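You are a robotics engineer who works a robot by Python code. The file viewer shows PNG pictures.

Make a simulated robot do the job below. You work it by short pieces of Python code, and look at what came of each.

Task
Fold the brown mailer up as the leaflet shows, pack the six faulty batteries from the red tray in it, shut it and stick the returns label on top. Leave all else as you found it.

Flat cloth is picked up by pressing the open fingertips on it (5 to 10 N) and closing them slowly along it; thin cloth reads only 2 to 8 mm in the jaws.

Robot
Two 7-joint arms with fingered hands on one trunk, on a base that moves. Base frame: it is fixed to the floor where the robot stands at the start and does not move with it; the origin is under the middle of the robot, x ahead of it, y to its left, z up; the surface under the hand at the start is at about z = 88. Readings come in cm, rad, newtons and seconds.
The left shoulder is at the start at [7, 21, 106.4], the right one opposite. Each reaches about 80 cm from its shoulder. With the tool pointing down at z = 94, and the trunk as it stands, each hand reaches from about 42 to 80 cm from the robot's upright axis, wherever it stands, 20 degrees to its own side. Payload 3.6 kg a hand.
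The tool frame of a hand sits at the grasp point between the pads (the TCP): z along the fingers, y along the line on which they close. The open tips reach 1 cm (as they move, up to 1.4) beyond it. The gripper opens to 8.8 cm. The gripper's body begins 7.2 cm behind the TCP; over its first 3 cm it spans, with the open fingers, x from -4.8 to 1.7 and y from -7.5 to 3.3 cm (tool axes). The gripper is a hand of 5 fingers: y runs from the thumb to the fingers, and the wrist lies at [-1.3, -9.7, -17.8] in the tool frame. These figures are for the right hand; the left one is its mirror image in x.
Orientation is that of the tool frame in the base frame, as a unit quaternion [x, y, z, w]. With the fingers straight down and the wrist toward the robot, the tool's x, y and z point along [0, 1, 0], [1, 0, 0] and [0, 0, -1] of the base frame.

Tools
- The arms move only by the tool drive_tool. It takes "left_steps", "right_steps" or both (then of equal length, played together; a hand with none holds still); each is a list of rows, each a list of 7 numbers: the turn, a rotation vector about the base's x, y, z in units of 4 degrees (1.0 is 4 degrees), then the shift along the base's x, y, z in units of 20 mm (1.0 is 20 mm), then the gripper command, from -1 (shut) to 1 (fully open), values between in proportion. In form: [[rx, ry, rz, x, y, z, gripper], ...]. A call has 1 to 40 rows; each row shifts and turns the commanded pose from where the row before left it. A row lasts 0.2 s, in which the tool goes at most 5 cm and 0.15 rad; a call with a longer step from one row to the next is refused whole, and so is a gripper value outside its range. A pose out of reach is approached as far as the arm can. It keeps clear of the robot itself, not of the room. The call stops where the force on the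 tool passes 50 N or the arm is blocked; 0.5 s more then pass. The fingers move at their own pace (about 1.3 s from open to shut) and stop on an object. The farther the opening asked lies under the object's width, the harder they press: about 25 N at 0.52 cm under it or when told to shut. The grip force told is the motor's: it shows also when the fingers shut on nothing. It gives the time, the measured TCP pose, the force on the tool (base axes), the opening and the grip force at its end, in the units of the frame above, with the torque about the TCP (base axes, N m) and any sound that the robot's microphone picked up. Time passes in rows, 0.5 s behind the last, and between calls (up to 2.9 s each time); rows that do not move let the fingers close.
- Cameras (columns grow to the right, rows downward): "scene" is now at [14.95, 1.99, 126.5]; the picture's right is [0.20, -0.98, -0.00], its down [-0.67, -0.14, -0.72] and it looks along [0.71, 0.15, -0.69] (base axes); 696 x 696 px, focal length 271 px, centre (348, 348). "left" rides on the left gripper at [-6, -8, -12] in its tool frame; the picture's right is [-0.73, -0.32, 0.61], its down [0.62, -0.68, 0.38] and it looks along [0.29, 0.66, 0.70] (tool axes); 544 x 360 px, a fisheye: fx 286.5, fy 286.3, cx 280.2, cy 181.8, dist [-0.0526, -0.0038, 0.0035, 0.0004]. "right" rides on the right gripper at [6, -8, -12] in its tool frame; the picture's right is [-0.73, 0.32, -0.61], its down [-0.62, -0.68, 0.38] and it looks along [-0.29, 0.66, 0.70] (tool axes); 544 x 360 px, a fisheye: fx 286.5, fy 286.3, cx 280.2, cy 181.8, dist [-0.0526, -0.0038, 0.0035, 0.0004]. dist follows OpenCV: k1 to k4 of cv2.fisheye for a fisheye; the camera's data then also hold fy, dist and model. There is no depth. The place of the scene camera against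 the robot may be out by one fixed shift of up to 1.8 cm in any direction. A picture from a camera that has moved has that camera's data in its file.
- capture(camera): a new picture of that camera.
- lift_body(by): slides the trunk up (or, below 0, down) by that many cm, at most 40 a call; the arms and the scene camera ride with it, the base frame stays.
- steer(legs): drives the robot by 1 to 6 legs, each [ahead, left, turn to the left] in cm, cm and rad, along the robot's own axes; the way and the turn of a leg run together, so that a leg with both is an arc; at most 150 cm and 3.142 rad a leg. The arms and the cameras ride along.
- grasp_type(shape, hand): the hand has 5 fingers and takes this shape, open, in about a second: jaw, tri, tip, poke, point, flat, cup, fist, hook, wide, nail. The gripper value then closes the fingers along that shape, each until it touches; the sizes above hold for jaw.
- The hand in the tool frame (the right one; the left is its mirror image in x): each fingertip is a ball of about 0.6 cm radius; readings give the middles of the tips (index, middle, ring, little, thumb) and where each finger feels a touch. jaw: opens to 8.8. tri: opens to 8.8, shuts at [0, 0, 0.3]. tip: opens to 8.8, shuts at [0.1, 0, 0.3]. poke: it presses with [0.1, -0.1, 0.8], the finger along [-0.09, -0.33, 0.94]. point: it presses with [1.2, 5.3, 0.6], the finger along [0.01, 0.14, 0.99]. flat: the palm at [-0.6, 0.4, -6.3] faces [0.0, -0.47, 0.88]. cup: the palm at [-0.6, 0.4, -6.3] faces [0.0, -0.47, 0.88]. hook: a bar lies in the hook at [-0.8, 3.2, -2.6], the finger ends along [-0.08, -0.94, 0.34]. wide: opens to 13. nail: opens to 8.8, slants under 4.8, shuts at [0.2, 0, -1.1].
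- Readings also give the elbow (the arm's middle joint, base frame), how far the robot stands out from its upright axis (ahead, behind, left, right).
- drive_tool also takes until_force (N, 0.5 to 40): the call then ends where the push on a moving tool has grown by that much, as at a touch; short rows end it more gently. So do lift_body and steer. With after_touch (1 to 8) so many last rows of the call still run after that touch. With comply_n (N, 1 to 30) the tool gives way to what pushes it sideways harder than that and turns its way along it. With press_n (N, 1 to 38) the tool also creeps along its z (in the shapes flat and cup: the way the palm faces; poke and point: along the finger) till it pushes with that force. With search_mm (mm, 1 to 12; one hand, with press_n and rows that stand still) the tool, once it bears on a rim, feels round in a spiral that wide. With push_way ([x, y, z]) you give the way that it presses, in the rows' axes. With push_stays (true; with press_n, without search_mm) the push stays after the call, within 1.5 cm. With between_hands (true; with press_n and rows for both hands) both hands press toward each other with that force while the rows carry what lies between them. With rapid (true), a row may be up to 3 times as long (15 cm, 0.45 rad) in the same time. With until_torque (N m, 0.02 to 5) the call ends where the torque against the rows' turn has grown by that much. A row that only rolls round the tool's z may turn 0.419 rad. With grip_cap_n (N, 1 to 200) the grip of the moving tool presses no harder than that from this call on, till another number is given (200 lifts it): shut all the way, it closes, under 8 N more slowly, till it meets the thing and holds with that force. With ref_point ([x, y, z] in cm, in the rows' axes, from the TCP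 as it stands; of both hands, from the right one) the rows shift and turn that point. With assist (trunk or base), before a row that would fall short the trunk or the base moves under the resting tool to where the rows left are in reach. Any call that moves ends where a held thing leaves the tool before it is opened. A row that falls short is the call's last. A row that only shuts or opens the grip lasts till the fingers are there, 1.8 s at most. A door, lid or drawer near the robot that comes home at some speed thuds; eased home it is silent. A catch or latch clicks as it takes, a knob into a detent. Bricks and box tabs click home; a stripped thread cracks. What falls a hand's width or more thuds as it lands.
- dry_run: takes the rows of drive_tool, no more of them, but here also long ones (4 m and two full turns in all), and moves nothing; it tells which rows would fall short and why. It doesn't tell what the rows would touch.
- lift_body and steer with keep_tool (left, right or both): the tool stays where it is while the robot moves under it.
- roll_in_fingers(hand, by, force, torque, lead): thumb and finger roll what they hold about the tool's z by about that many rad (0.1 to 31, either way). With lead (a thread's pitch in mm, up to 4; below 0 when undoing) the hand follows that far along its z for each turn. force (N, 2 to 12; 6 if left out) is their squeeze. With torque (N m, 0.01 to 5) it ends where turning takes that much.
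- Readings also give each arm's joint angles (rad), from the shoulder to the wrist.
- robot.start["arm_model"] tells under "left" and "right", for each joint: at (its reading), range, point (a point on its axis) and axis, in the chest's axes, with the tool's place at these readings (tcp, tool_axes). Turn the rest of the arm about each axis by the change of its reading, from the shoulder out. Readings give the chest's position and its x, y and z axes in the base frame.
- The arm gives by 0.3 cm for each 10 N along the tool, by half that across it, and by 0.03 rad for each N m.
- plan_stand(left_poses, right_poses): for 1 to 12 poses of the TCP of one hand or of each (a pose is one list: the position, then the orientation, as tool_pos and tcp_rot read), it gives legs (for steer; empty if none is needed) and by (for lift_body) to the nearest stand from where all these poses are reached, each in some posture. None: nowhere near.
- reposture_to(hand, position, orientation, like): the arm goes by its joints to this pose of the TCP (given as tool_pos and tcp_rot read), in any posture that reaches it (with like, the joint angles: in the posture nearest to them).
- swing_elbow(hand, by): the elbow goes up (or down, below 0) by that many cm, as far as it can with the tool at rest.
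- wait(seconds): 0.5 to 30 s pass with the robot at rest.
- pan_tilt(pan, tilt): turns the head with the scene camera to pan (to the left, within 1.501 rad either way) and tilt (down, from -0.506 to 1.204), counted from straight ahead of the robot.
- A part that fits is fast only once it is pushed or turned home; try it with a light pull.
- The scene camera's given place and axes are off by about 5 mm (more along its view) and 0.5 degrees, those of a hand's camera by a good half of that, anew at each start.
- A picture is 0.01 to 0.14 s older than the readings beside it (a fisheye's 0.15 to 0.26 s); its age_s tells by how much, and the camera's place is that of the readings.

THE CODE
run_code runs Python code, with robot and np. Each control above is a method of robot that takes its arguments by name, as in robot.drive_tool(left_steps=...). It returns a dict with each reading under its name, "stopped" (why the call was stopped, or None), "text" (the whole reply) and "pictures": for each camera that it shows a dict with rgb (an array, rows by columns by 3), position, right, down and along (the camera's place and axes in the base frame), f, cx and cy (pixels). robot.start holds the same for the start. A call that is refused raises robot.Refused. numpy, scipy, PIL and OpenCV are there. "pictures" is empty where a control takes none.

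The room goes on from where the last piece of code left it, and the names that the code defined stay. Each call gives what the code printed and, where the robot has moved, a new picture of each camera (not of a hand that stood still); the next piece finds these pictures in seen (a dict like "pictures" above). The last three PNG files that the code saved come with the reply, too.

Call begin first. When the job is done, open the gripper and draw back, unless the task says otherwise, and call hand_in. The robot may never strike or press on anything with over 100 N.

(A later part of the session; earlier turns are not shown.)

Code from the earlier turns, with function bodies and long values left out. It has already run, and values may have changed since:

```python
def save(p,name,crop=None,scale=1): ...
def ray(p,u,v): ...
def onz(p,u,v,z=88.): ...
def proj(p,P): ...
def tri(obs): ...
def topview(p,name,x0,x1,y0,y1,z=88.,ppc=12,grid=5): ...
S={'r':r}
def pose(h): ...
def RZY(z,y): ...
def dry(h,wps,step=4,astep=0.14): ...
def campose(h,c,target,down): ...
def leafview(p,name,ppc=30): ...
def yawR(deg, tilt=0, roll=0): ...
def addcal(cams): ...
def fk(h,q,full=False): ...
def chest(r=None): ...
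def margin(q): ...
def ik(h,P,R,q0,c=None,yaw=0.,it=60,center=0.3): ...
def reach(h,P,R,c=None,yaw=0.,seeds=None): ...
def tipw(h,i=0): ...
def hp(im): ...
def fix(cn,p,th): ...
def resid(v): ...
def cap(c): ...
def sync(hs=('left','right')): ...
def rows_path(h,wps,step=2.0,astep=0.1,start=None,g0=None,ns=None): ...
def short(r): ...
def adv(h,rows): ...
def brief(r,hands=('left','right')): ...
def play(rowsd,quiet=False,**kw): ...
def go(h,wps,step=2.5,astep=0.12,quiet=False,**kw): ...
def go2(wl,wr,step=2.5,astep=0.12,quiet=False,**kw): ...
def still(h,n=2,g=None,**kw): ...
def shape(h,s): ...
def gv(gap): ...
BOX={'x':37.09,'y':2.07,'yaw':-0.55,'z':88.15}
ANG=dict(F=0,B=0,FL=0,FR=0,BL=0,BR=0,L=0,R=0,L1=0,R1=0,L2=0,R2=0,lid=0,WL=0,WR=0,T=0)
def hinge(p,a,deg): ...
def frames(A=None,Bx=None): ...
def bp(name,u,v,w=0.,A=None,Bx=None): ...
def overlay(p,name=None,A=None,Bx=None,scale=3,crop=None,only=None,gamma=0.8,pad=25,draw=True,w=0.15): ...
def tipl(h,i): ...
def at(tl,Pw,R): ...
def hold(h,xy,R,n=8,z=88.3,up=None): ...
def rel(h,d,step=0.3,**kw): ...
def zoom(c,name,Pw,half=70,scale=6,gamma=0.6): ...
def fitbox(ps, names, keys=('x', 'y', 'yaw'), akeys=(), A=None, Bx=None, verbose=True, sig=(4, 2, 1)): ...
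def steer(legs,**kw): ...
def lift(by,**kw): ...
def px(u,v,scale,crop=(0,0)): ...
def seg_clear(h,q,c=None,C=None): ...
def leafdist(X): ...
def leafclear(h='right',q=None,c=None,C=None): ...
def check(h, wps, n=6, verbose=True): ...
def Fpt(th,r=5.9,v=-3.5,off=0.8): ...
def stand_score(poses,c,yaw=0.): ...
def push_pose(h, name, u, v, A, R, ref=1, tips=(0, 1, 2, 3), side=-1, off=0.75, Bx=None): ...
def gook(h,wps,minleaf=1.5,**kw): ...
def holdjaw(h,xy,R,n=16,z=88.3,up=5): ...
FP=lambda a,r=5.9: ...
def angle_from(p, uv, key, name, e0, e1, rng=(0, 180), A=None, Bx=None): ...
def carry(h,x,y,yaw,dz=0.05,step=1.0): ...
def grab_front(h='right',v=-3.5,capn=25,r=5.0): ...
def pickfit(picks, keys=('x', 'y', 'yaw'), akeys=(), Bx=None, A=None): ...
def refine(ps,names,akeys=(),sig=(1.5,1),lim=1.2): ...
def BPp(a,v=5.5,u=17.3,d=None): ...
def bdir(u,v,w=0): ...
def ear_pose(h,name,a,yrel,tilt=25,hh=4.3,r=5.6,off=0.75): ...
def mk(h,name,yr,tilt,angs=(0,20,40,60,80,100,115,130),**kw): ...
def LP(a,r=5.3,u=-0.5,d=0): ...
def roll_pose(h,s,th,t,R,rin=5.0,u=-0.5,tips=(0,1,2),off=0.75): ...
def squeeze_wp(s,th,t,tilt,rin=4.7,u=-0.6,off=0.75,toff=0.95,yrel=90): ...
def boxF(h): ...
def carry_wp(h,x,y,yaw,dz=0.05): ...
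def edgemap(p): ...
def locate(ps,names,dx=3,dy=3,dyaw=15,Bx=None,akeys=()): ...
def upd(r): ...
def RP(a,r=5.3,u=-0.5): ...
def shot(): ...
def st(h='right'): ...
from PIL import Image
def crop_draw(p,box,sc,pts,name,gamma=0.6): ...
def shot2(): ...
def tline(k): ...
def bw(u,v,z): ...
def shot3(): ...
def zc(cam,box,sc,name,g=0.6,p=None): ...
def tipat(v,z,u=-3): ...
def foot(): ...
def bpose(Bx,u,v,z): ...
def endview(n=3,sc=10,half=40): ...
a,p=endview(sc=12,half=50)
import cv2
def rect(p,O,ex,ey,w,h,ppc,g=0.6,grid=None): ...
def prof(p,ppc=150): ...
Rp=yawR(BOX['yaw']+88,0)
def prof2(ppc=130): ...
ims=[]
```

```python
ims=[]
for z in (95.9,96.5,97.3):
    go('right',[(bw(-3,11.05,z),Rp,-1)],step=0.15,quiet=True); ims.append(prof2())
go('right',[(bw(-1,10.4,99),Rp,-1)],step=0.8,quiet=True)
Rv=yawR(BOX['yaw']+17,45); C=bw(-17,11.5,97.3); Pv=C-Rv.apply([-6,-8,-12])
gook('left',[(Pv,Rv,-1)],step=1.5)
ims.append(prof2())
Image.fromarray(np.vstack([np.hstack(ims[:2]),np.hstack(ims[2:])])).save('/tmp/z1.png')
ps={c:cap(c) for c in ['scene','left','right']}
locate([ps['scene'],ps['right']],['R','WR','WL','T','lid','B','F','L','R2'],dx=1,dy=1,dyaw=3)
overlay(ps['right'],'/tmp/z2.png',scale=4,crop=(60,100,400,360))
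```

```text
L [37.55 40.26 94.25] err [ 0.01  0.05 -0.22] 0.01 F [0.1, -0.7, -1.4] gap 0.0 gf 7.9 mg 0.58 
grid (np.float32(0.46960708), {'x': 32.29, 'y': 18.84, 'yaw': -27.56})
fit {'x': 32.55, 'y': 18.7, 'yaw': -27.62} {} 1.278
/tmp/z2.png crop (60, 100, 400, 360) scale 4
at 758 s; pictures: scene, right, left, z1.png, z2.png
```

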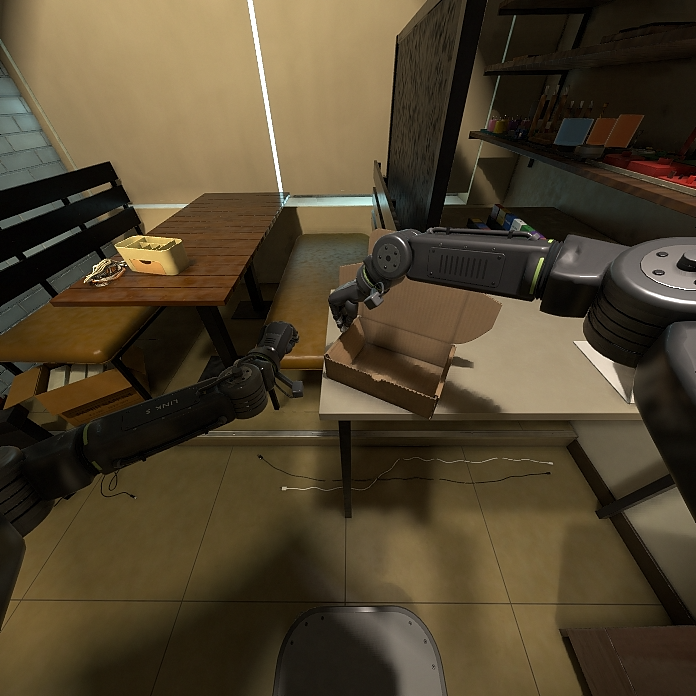

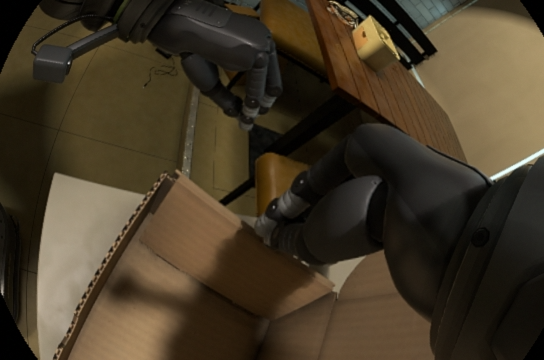

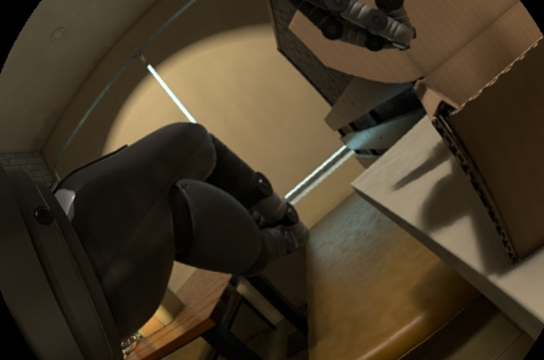

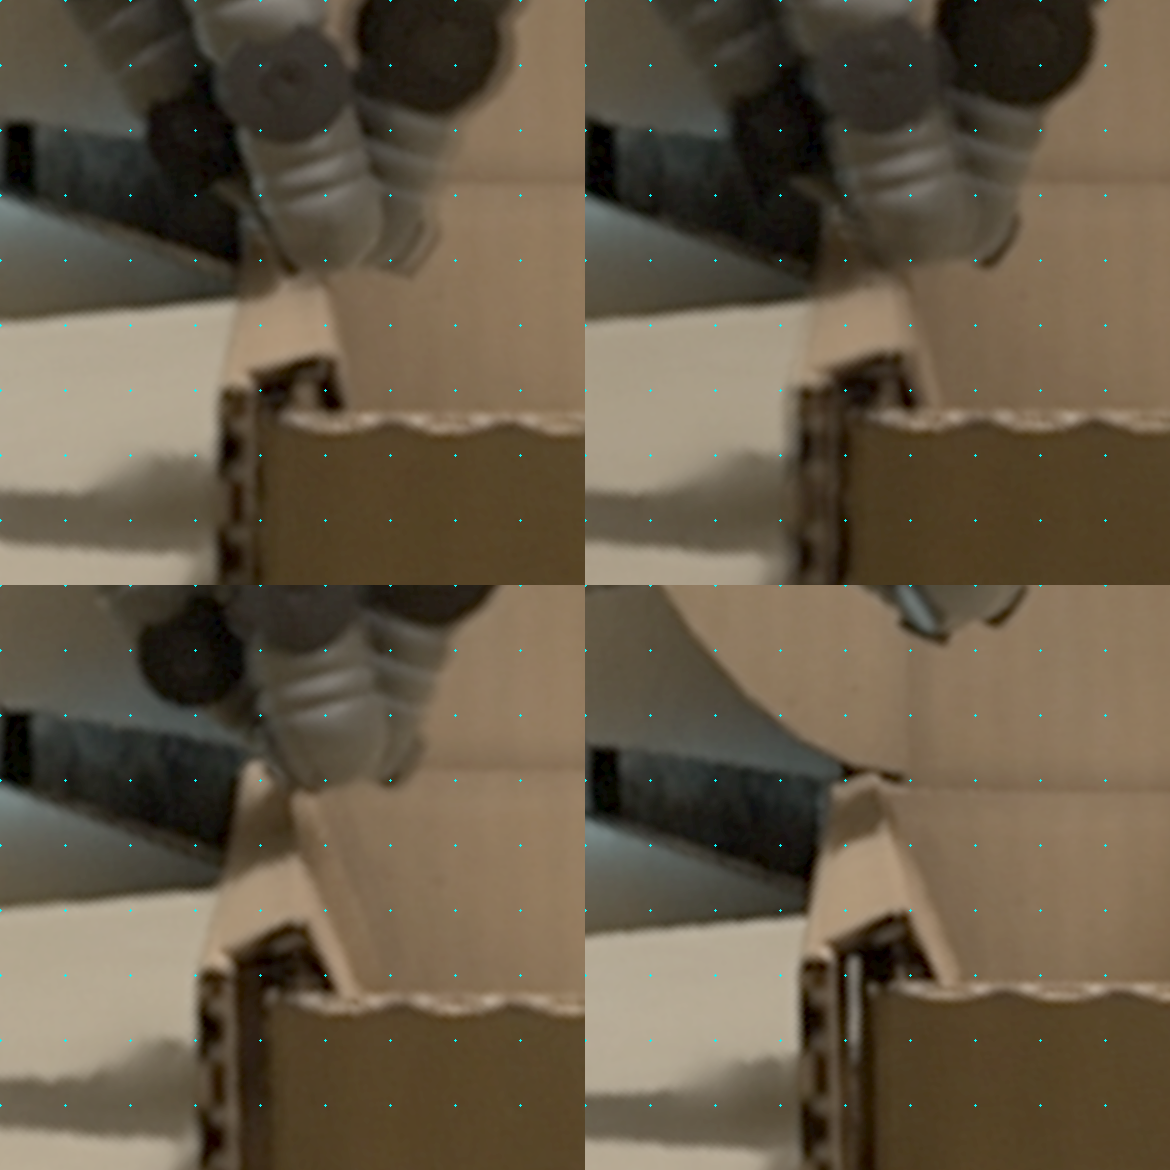

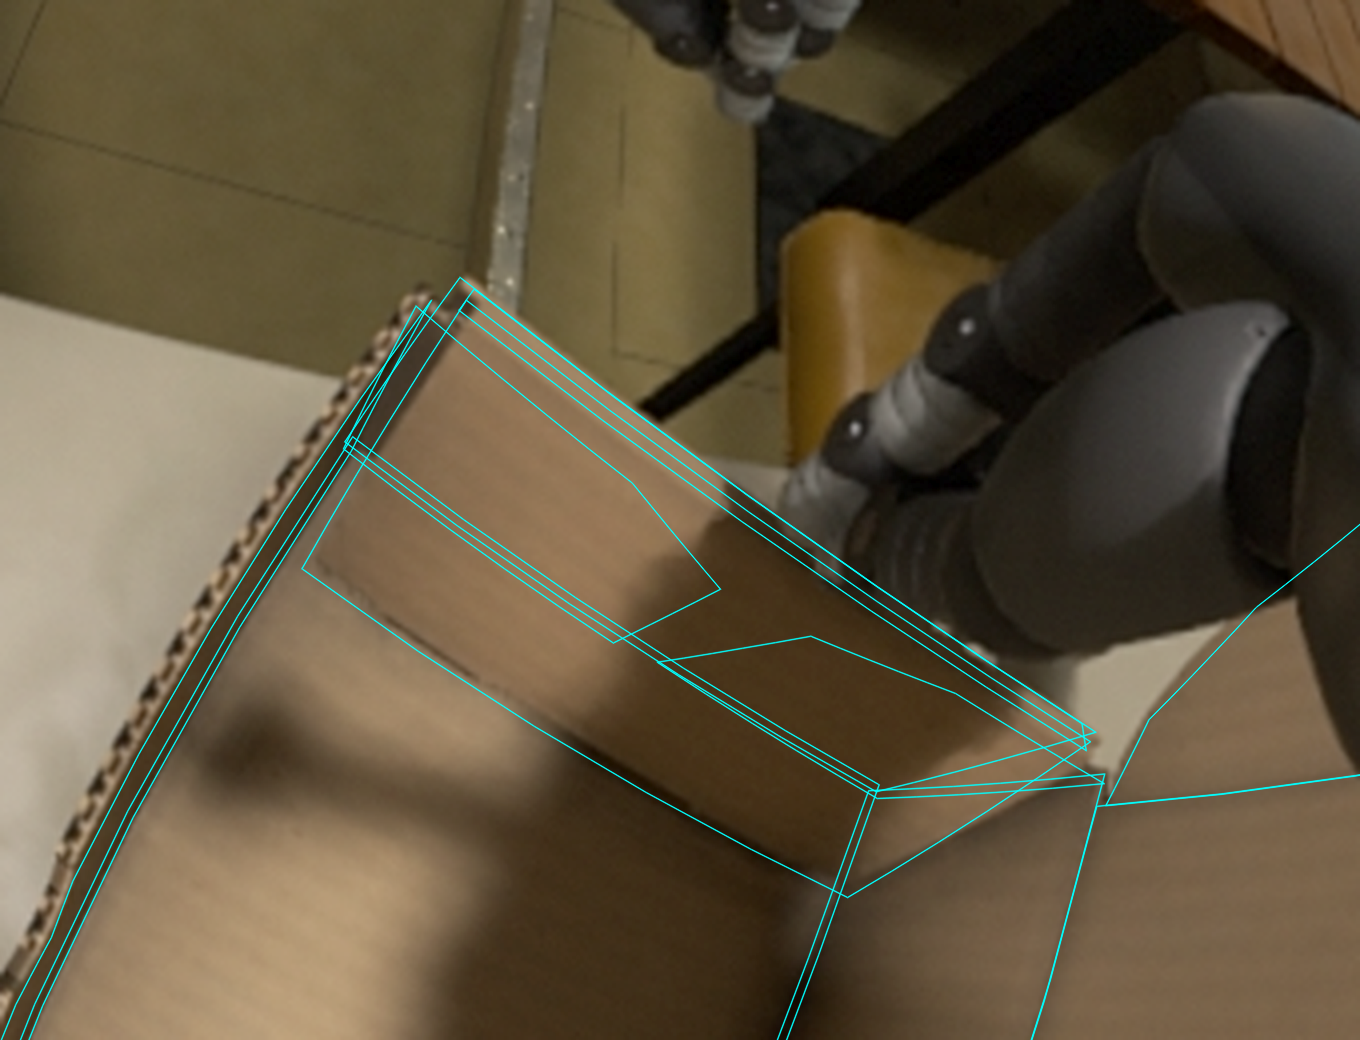

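```python
Rr=yawR(BOX['yaw']+94,0)
go('right',[(bw(-0.6,10.6,99),Rr,gv(4.0))],quiet=True); still('right',4,gv(4.0))
go('right',[(bw(-0.6,10.6,91.6),Rr,gv(4.0))],step=0.8,until_force=8)
ims=[]
for gap,v,z,cp in [(2.6,10.55,91.6,12),(2.0,10.8,91.6,12),(1.5,11.0,91.6,12),(1.1,11.2,91.6,12)]:
    go('right',[(bw(-0.6,v,z),Rr,gv(gap))],step=0.15,grip_cap_n=cp)
    ims.append(prof2())
go('right',[(bw(-0.6,11.3,91.6),Rr,-1)],step=0.1,grip_cap_n=10); still('right',2,-1); ims.append(prof2())
go('right',[(bw(-0.6,11.3,90.7),Rr,-1)],step=0.1); ims.append(prof2())
Image.fromarray(np.vstack([np.hstack(ims[:3]),np.hstack(ims[3:])])).save('/tmp/z1.png')
zc('right',(130,90,330,300),5,'/tmp/z2.png');
```

```text
R [36.94 28.33 98.97] err [ 0.01 -0.04 -0.03] 0.00 F [-0.3, 0.7, 0.1] gap 3.97 gf 0.0 mg 0.55 
  R [36.9  28.39 91.5 ] err [-0.03  0.02 -0.1 ] 0.00 F [0.1, 0.5, -0.5] gap 3.97 gf 0.2 mg 0.65 
  R [36.85 28.37 91.52] err [-0.06  0.04 -0.08] 0.00 F [-0.4, 0.4, -0.3] gap 2.56 gf 0.0 mg 0.66 
  R [36.99 28.62 91.57] err [-0.04  0.07 -0.03] 0.00 F [-0.6, 0.4, 0.6] gap 1.65 gf 5.6 mg 0.65 ('touch', [[0.52, 0.77, 0.24], None, [-2.21, 0.62, 0.13], None, [0.01, -0.4, 0.1]])
  R [37.2  28.75 91.39] err [ 0.08  0.03 -0.21] 0.00 F [-0.4, -0.9, 0.3] gap 1.14 gf 0.3 mg 0.64 ('touch', [[0.54, 0.5, 0.33], None, None, None, [-0.07, -0.82, 0.33]])
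  R [37.21 28.96 91.48] err [-0.    0.06 -0.12] 0.00 F [-0.5, -0.7, -0.7] gap 1.04 gf 0.1 mg 0.63 ('touch', [None, None, None, None, [0.0, -0.79, 0.32]])
  R [37.21 28.91 91.47] err [-0.05 -0.08 -0.13] 0.00 F [-0.3, 0.8, 0.7] gap 0.5 gf 7.1 mg 0.63 ('touch', [None, [-0.93, 0.19, 0.41], None, [-3.47, 0.01, -0.94], [0.0, -0.97, 0.3]])
  R [37.21 28.88 91.43] err [-0.05 -0.11 -0.17] 0.00 F [-0.1, 0.5, -0.4] gap 0.3 gf 10.4 mg 0.63 ('touch', [[0.6, 0.21, 0.4], [-0.88, 0.17, 0.34], None, [-3.44, -0.02, -0.97], [-0.02, -0.75, 0.37]])
  R [37.24 29.01 91.09] err [-0.02  0.02  0.39] 0.00 F [-0.5, -0.6, 12.6] gap 0.32 gf 9.8 mg 0.62 ('touch', [[0.5, 0.27, 0.35], [-0.8, 0.05, 0.27], None, [-3.59, -0.28, -0.99], [0.07, -0.79, 0.26]])
at 771 s; pictures: scene, right, z1.png, z2.png
```

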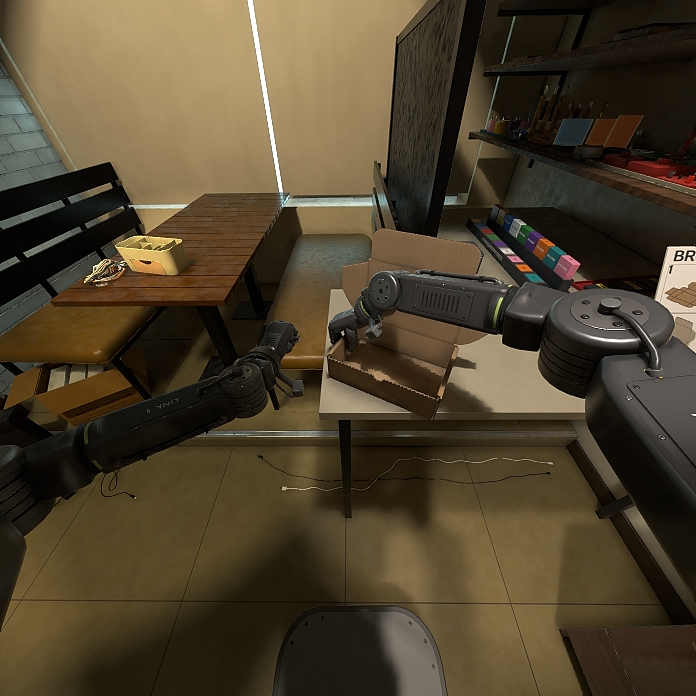

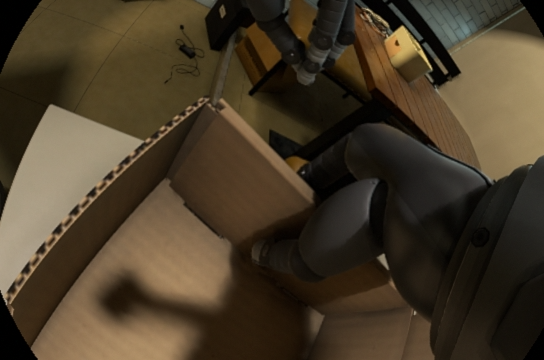

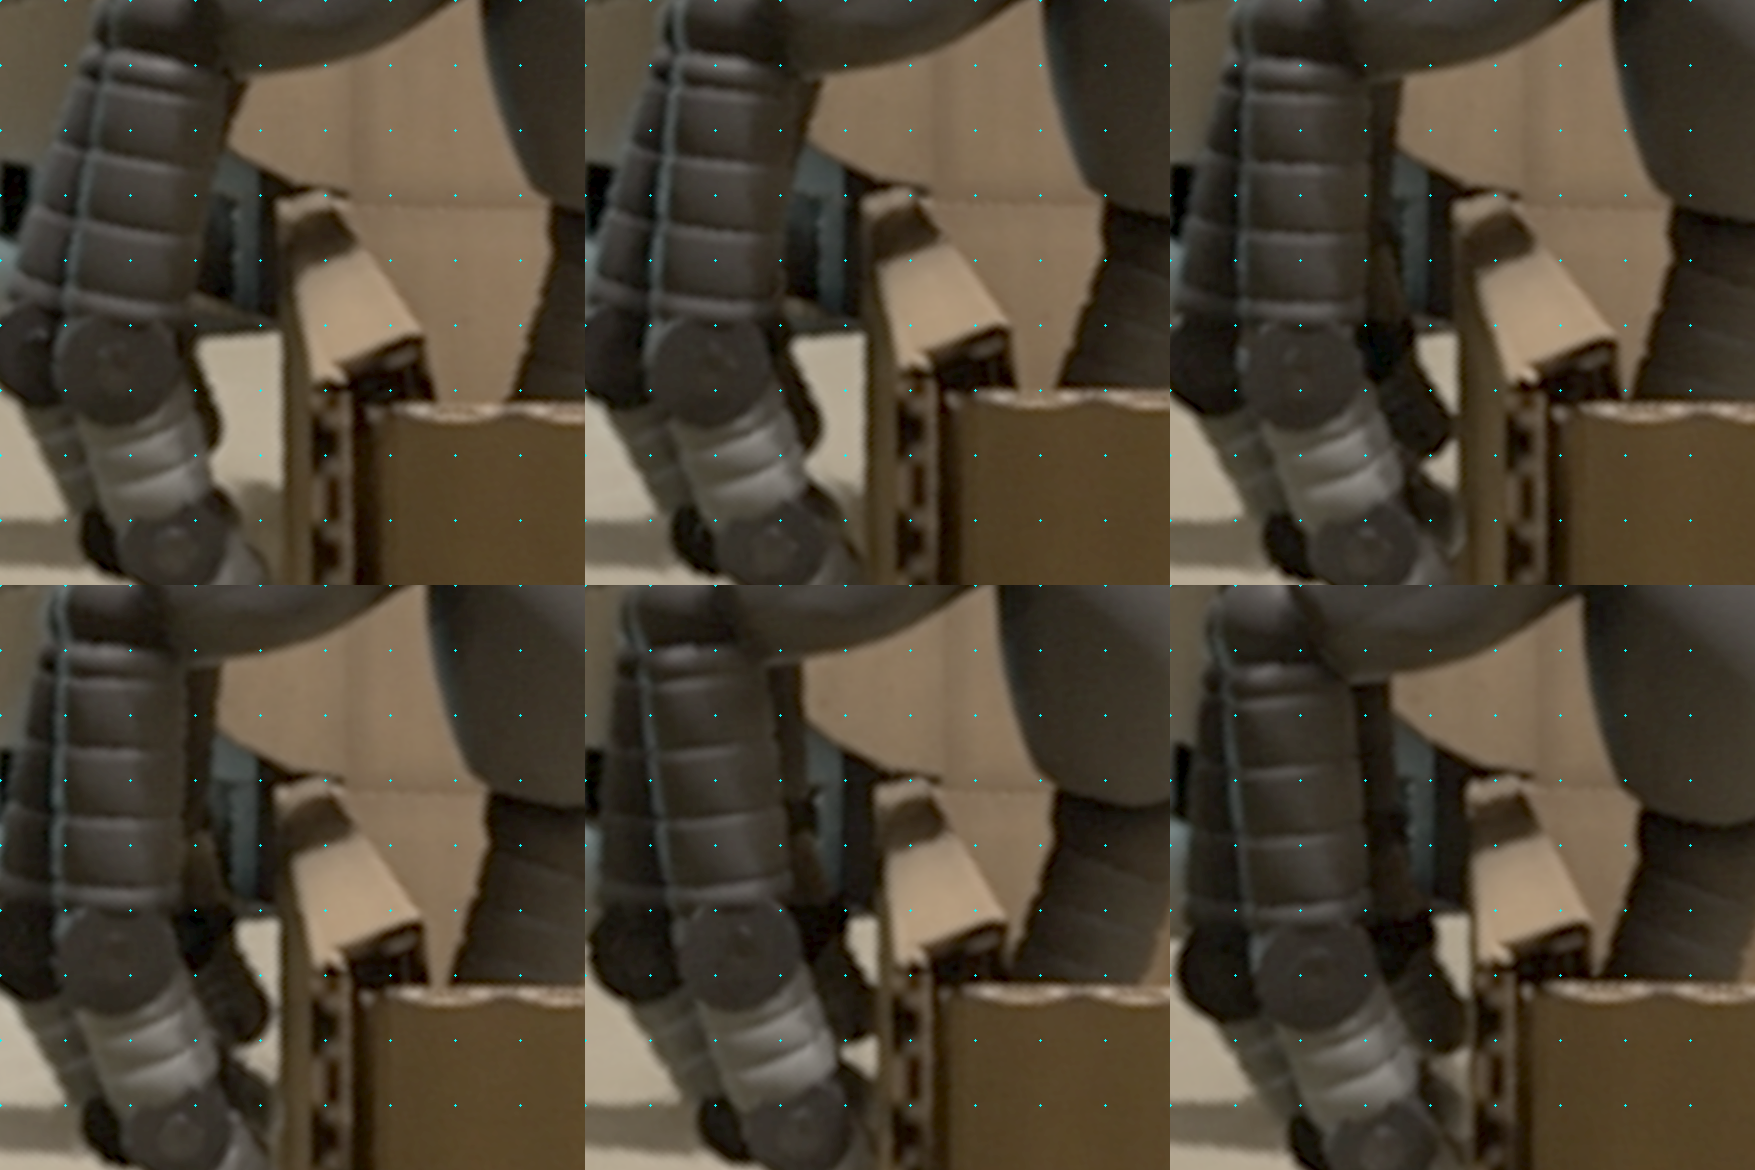

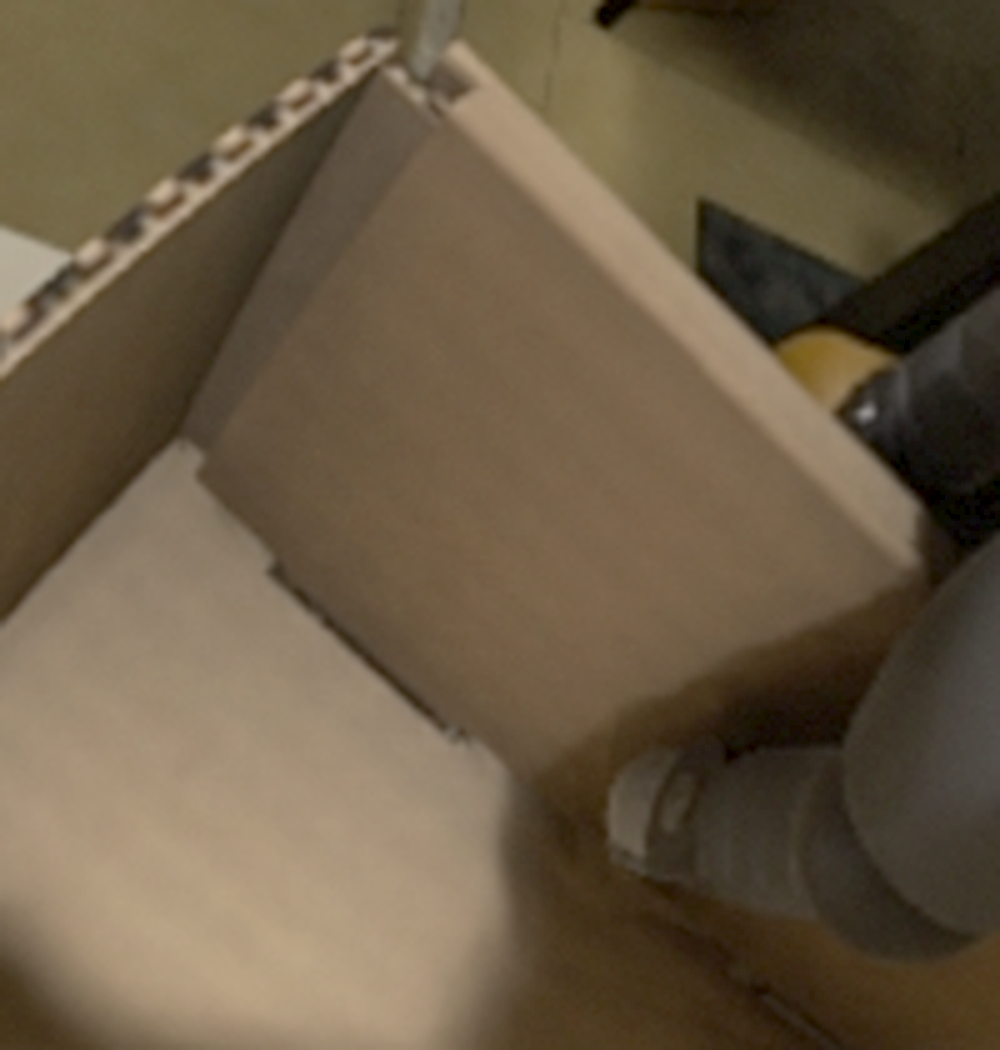

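```python
go('right',[(bw(-0.6,11.3,91.75),Rr,-1)],step=0.15)
ims=[prof2()]
go('right',[(bw(-0.6,11.1,91.75),Rr,gv(1.6))],step=0.1); ims.append(prof2())
go('right',[(bw(-0.6,10.8,91.75),Rr,gv(2.3))],step=0.1); ims.append(prof2())
Image.fromarray(np.hstack(ims)).save('/tmp/z1.png')
zc('right',(130,90,330,300),5,'/tmp/z2.png');
ps={c:cap(c) for c in ['scene','left','right']}
ANG.update(L=89,L1=68,L2=105)
locate([ps['scene'],ps['right']],['R','WR','WL','T','lid','B','F','L','R2'],dx=1,dy=1,dyaw=4)
overlay(ps['right'],'/tmp/z3.png',scale=4,crop=(60,60,400,360))
```

```text
R [37.21 29.01 91.58] err [-0.05  0.02 -0.17] 0.00 F [-0.3, -0.9, -0.2] gap 0.34 gf 9.2 mg 0.63 ('touch', [[0.48, 0.18, 0.3], [-0.92, 0.04, 0.3], None, [-3.56, -0.2, -1.03], [-0.06, -0.74, 0.2]])
  R [37.27 28.81 91.68] err [ 0.11 -0.   -0.07] 0.00 F [-0.5, -0.2, -1.0] gap 1.25 gf 0.1 mg 0.64 
  R [37.06 28.49 91.43] err [ 0.03 -0.06 -0.32] 0.00 F [-0.1, -0.4, 0.3] gap 1.98 gf 0.1 mg 0.65 
grid (np.float32(0.53738964), {'x': 32.05, 'y': 17.7, 'yaw': -28.62})
fit {'x': 32.19, 'y': 18.01, 'yaw': -28.16} {} 1.313
/tmp/z3.png crop (60, 60, 400, 360) scale 4
at 775 s; pictures: scene, right, z1.png, z2.png, z3.png
```

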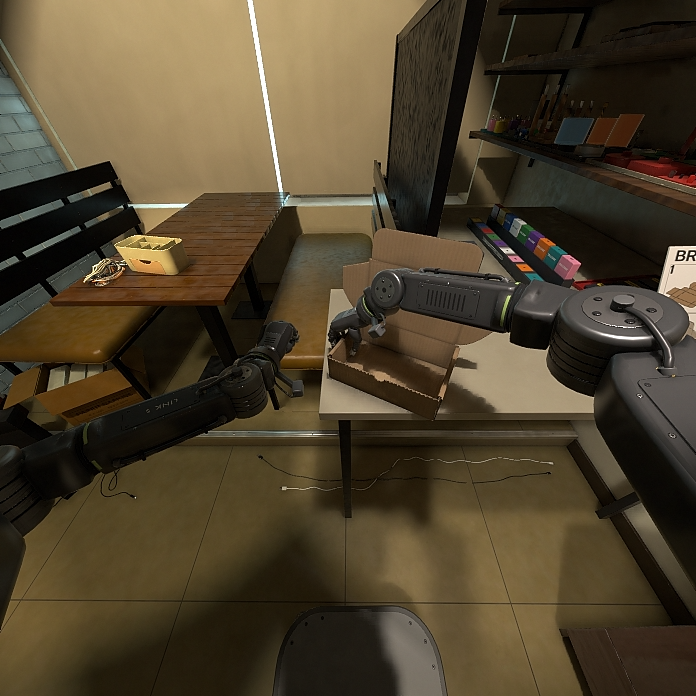

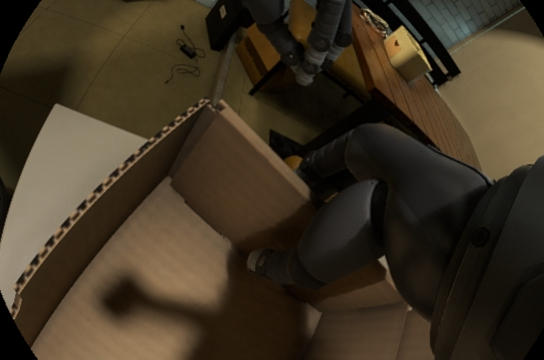

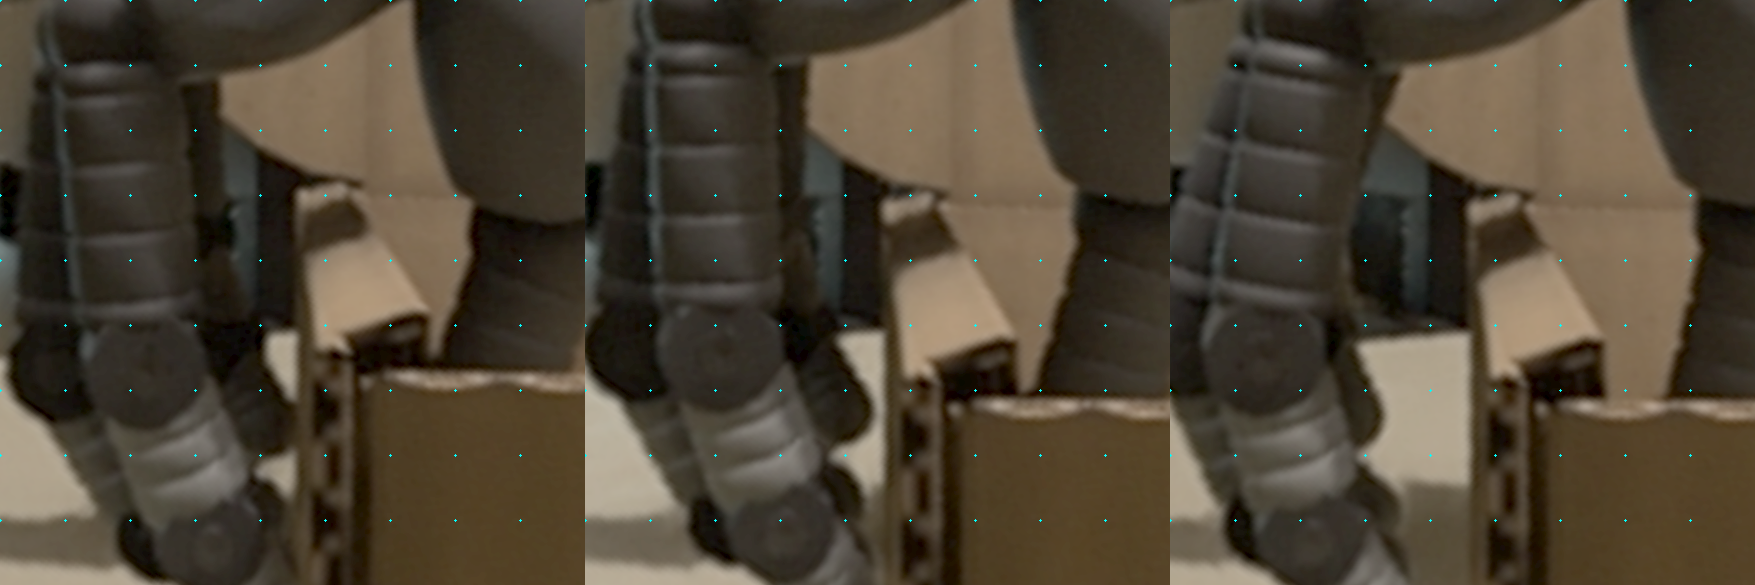

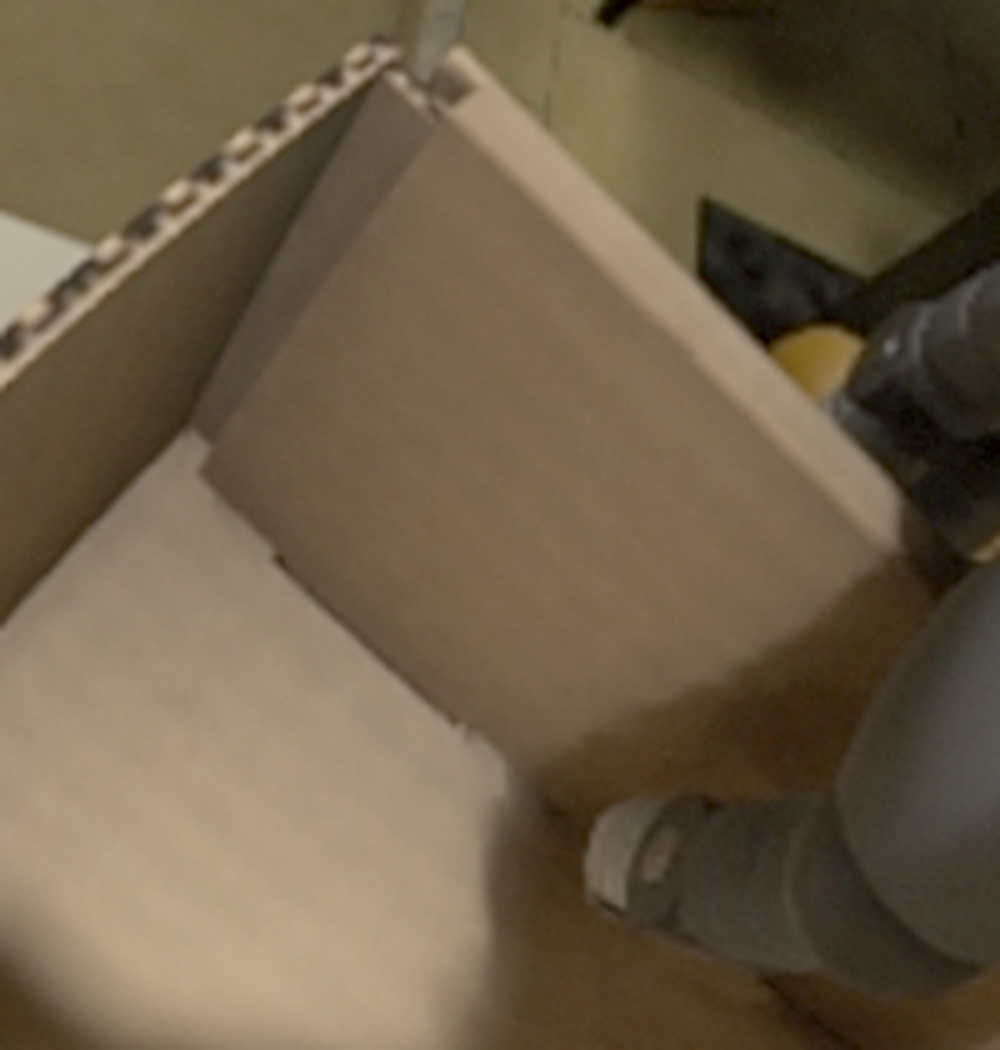

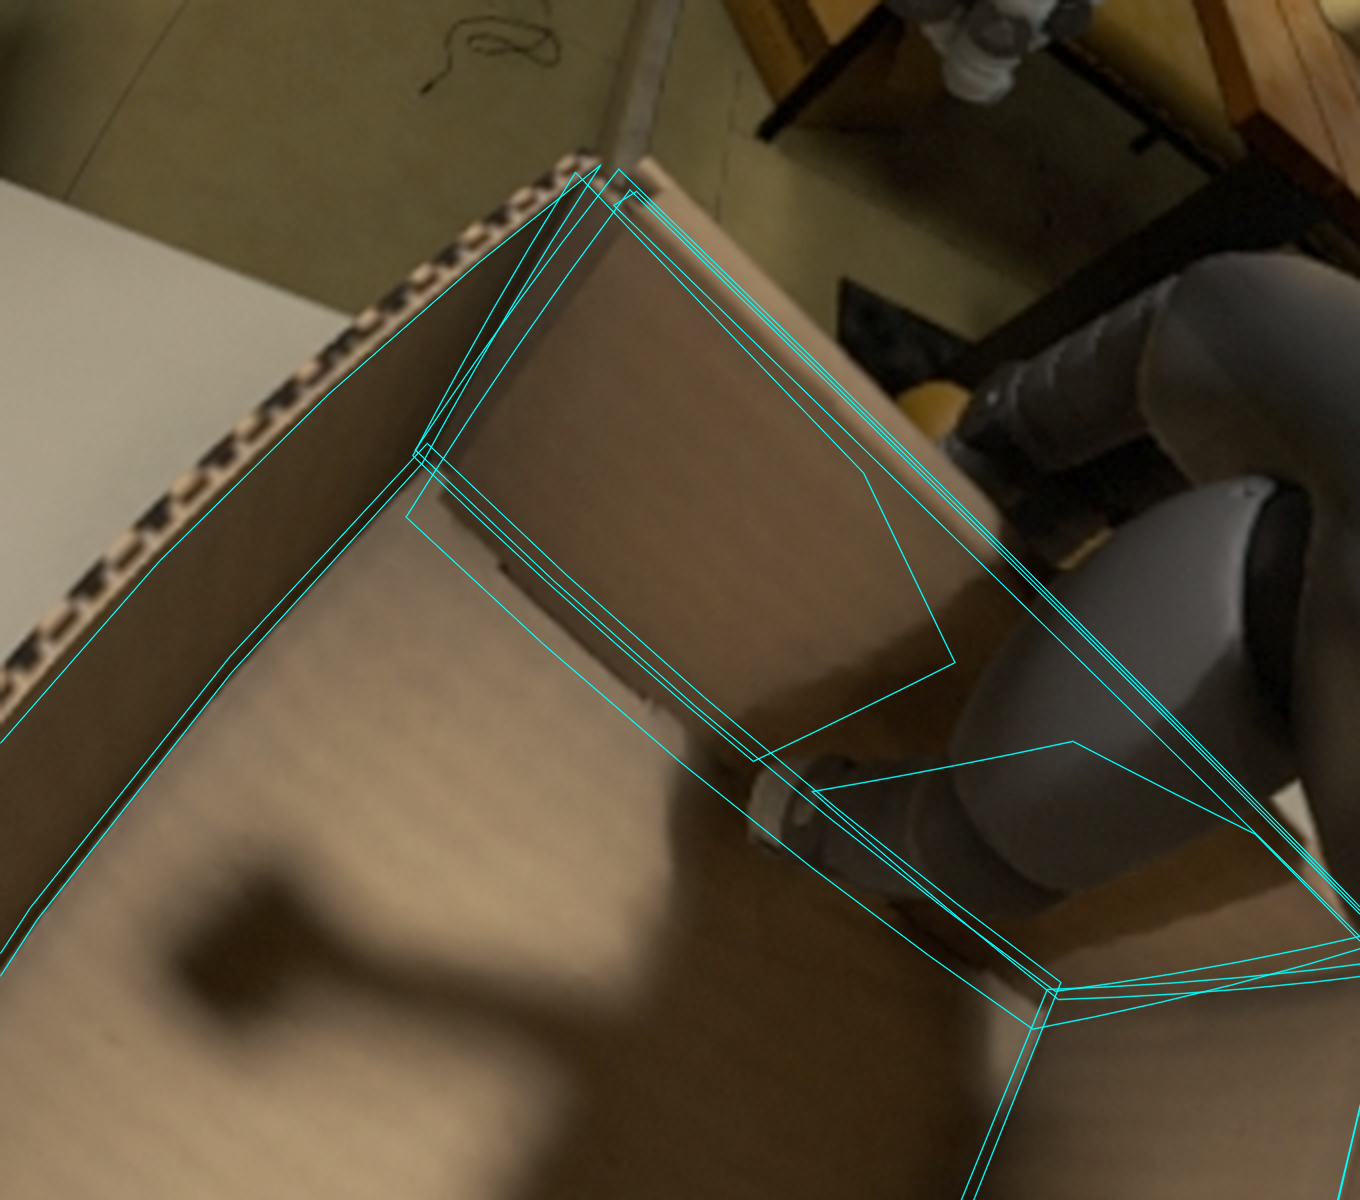

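```python
go('right',[(bw(-0.6,11.5,91.75),Rr,gv(3.4))],step=0.2,quiet=True)
go('right',[(bw(-0.6,11.5,98.5),Rr,gv(3.4))],step=1,quiet=True)
still('right',5,-1,grip_cap_n=12)
ANG.update(L=89,L1=70,L2=110)
ps={c:cap(c) for c in ['scene','left','right']}
locate([ps['scene'],ps['right']],['R','WR','WL','T','lid','B','F','L','R2','L2'],dx=1,dy=1,dyaw=3)
Rp=yawR(BOX['yaw']+88,0)
go('right',[(bw(-2,11.2,97.2),Rp,-1)],step=0.8)
Image.fromarray(prof2(200)).save('/tmp/z1.png')
overlay(cap('right'),'/tmp/z3.png',scale=4,crop=(60,100,400,360))
```

```text
R [37.28 28.18 98.37] err [ 0.19 -0.25 -0.13] 0.00 F [-0.3, -0.5, -0.2] gap 0.03 gf 11.6 mg 0.57 
grid (np.float32(0.5397217), {'x': 32.19, 'y': 18.01, 'yaw': -28.16})
fit {'x': 32.09, 'y': 17.97, 'yaw': -28.24} {} 1.402
  R [35.57 28.86 97.04] err [-0.06  0.08 -0.16] 0.00 F [1.4, 0.1, -0.3] gap 0.03 gf 11.6 mg 0.64 
/tmp/z3.png crop (60, 100, 400, 360) scale 4
at 783 s; pictures: scene, right, z1.png, z3.png
```

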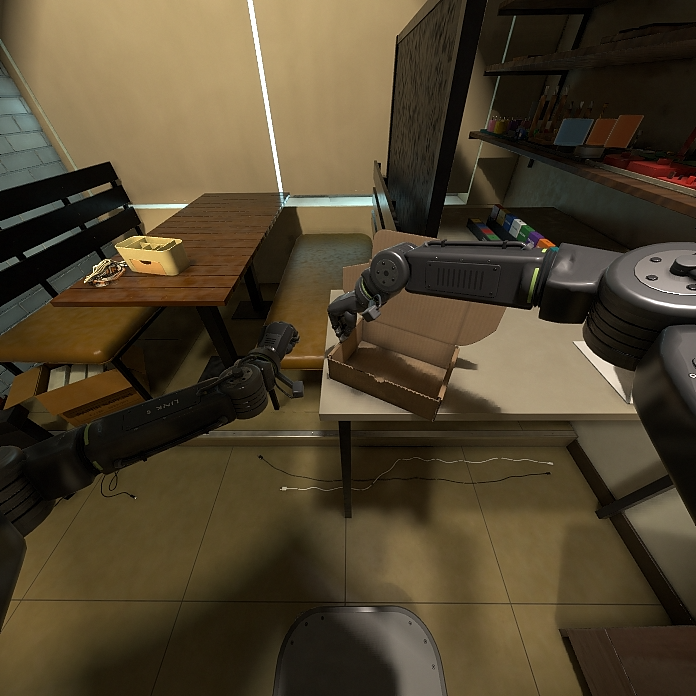

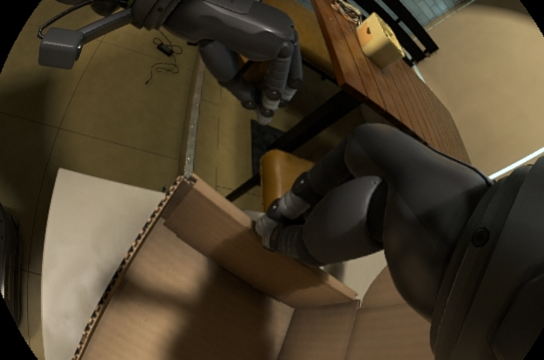

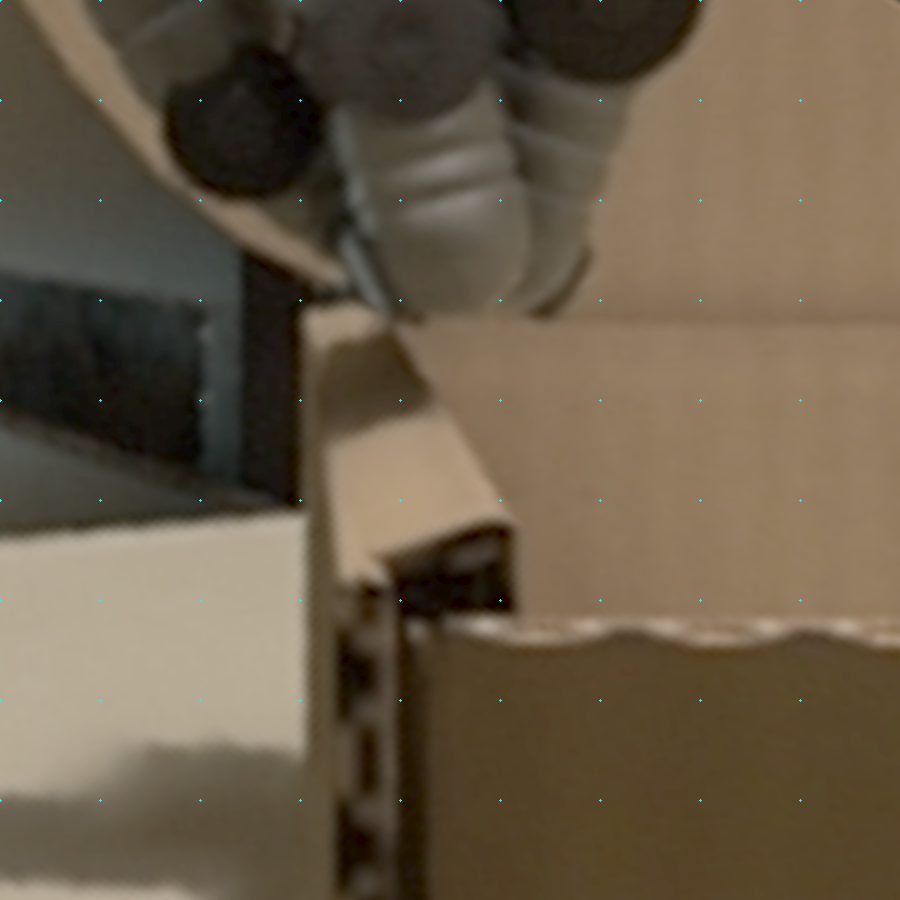

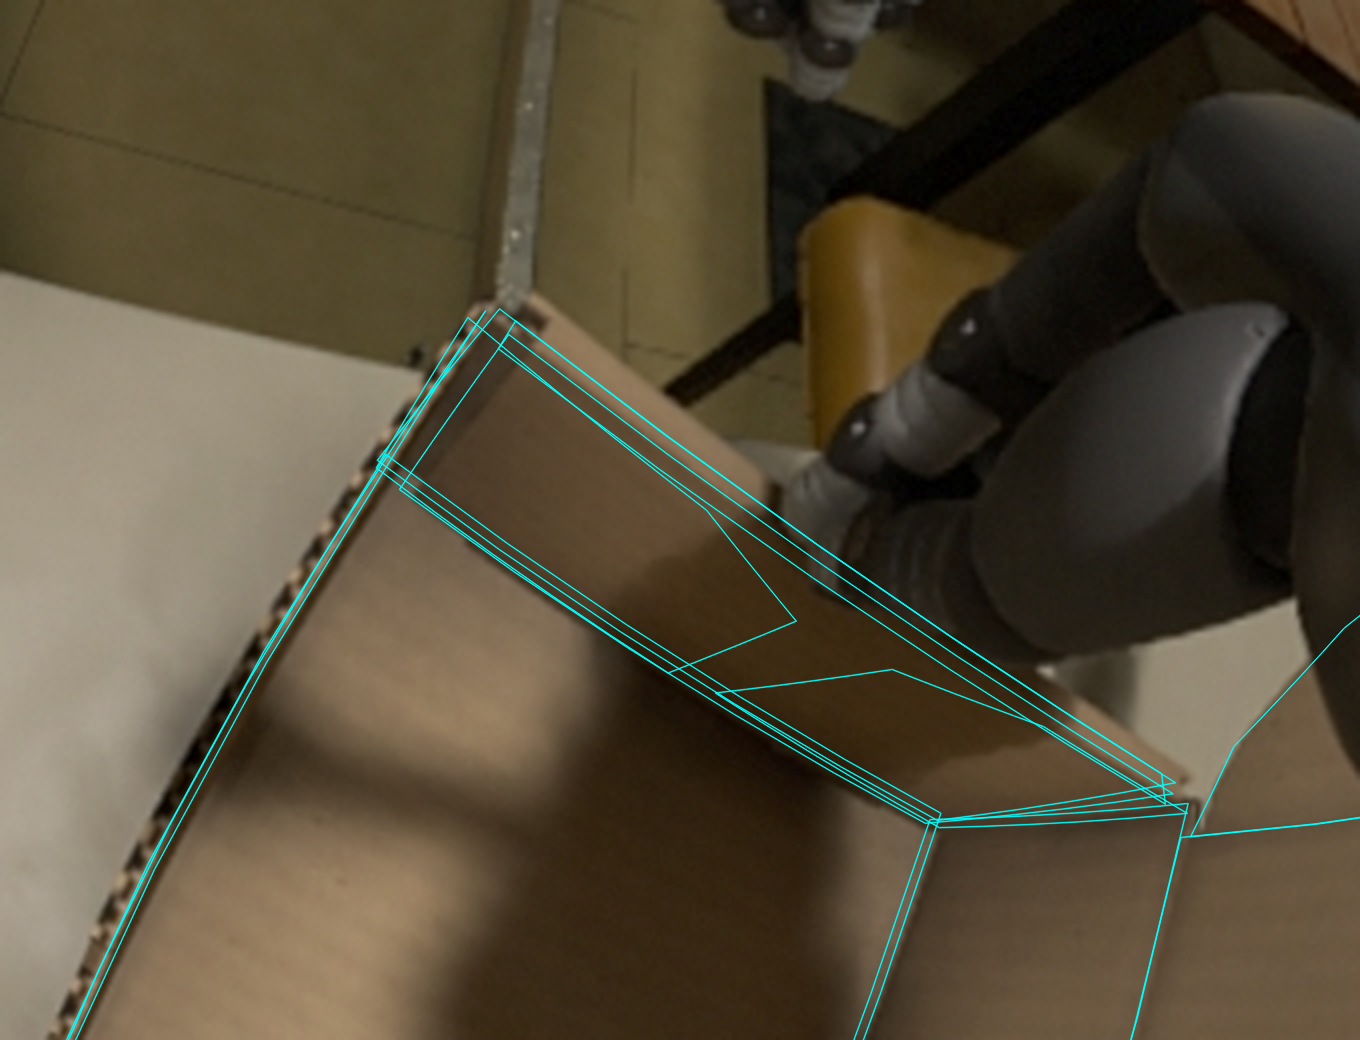

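```python
ims=[]
for v,z in [(11.3,96.3),(11.3,96.0),(11.3,95.7),(11.3,95.4),(11.3,95.1),(11.3,94.85)]:
    go('right',[(bw(-2,v,z),Rp,-1)],step=0.15)
    ims.append(prof2())
    if S['r']['right_wrist_force'][2]>24: break
while len(ims)<6: ims.append(ims[-1]*0)
Image.fromarray(np.vstack([np.hstack(ims[:3]),np.hstack(ims[3:])])).save('/tmp/z1.png')
zc('right',(120,150,330,320),6,'/tmp/z2.png');
```

```text
R [35.64 28.91 96.53] err [-0.03  0.04  0.23] 0.00 F [-0.6, 0.8, 5.7] gap 0.03 gf 12.2 mg 0.65 
  EXTRA {'heard': 'click, click'}
   >> heard: click, click
  R [35.67 28.98 96.39] err [-0.    0.11  0.39] 0.01 F [-0.1, 0.4, 11.5] gap 0.03 gf 11.6 mg 0.65 
   * heard click, click
  R [35.79 28.78 96.26] err [ 0.12 -0.09  0.56] 0.01 F [1.1, 1.7, 16.8] gap 0.03 gf 11.5 mg 0.65 ('touch', [None, [-0.53, 0.03, 0.52], None, None, None])
  R [35.79 28.77 96.23] err [ 0.12 -0.1   0.83] 0.01 F [2.1, 1.6, 21.7] gap 0.03 gf 8.0 mg 0.65 ('touch', [None, [-0.64, 0.04, 0.5], None, None, None])
  R [35.65 29.01 96.27] err [-0.02  0.14  1.17] 0.01 F [2.0, 1.2, 26.5] gap 0.03 gf 7.9 mg 0.65 ('touch', [[0.34, -0.03, 0.43], [-0.59, -0.06, 0.51], None, None, None])
at 791 s; pictures: scene, right, z1.png, z2.png
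```

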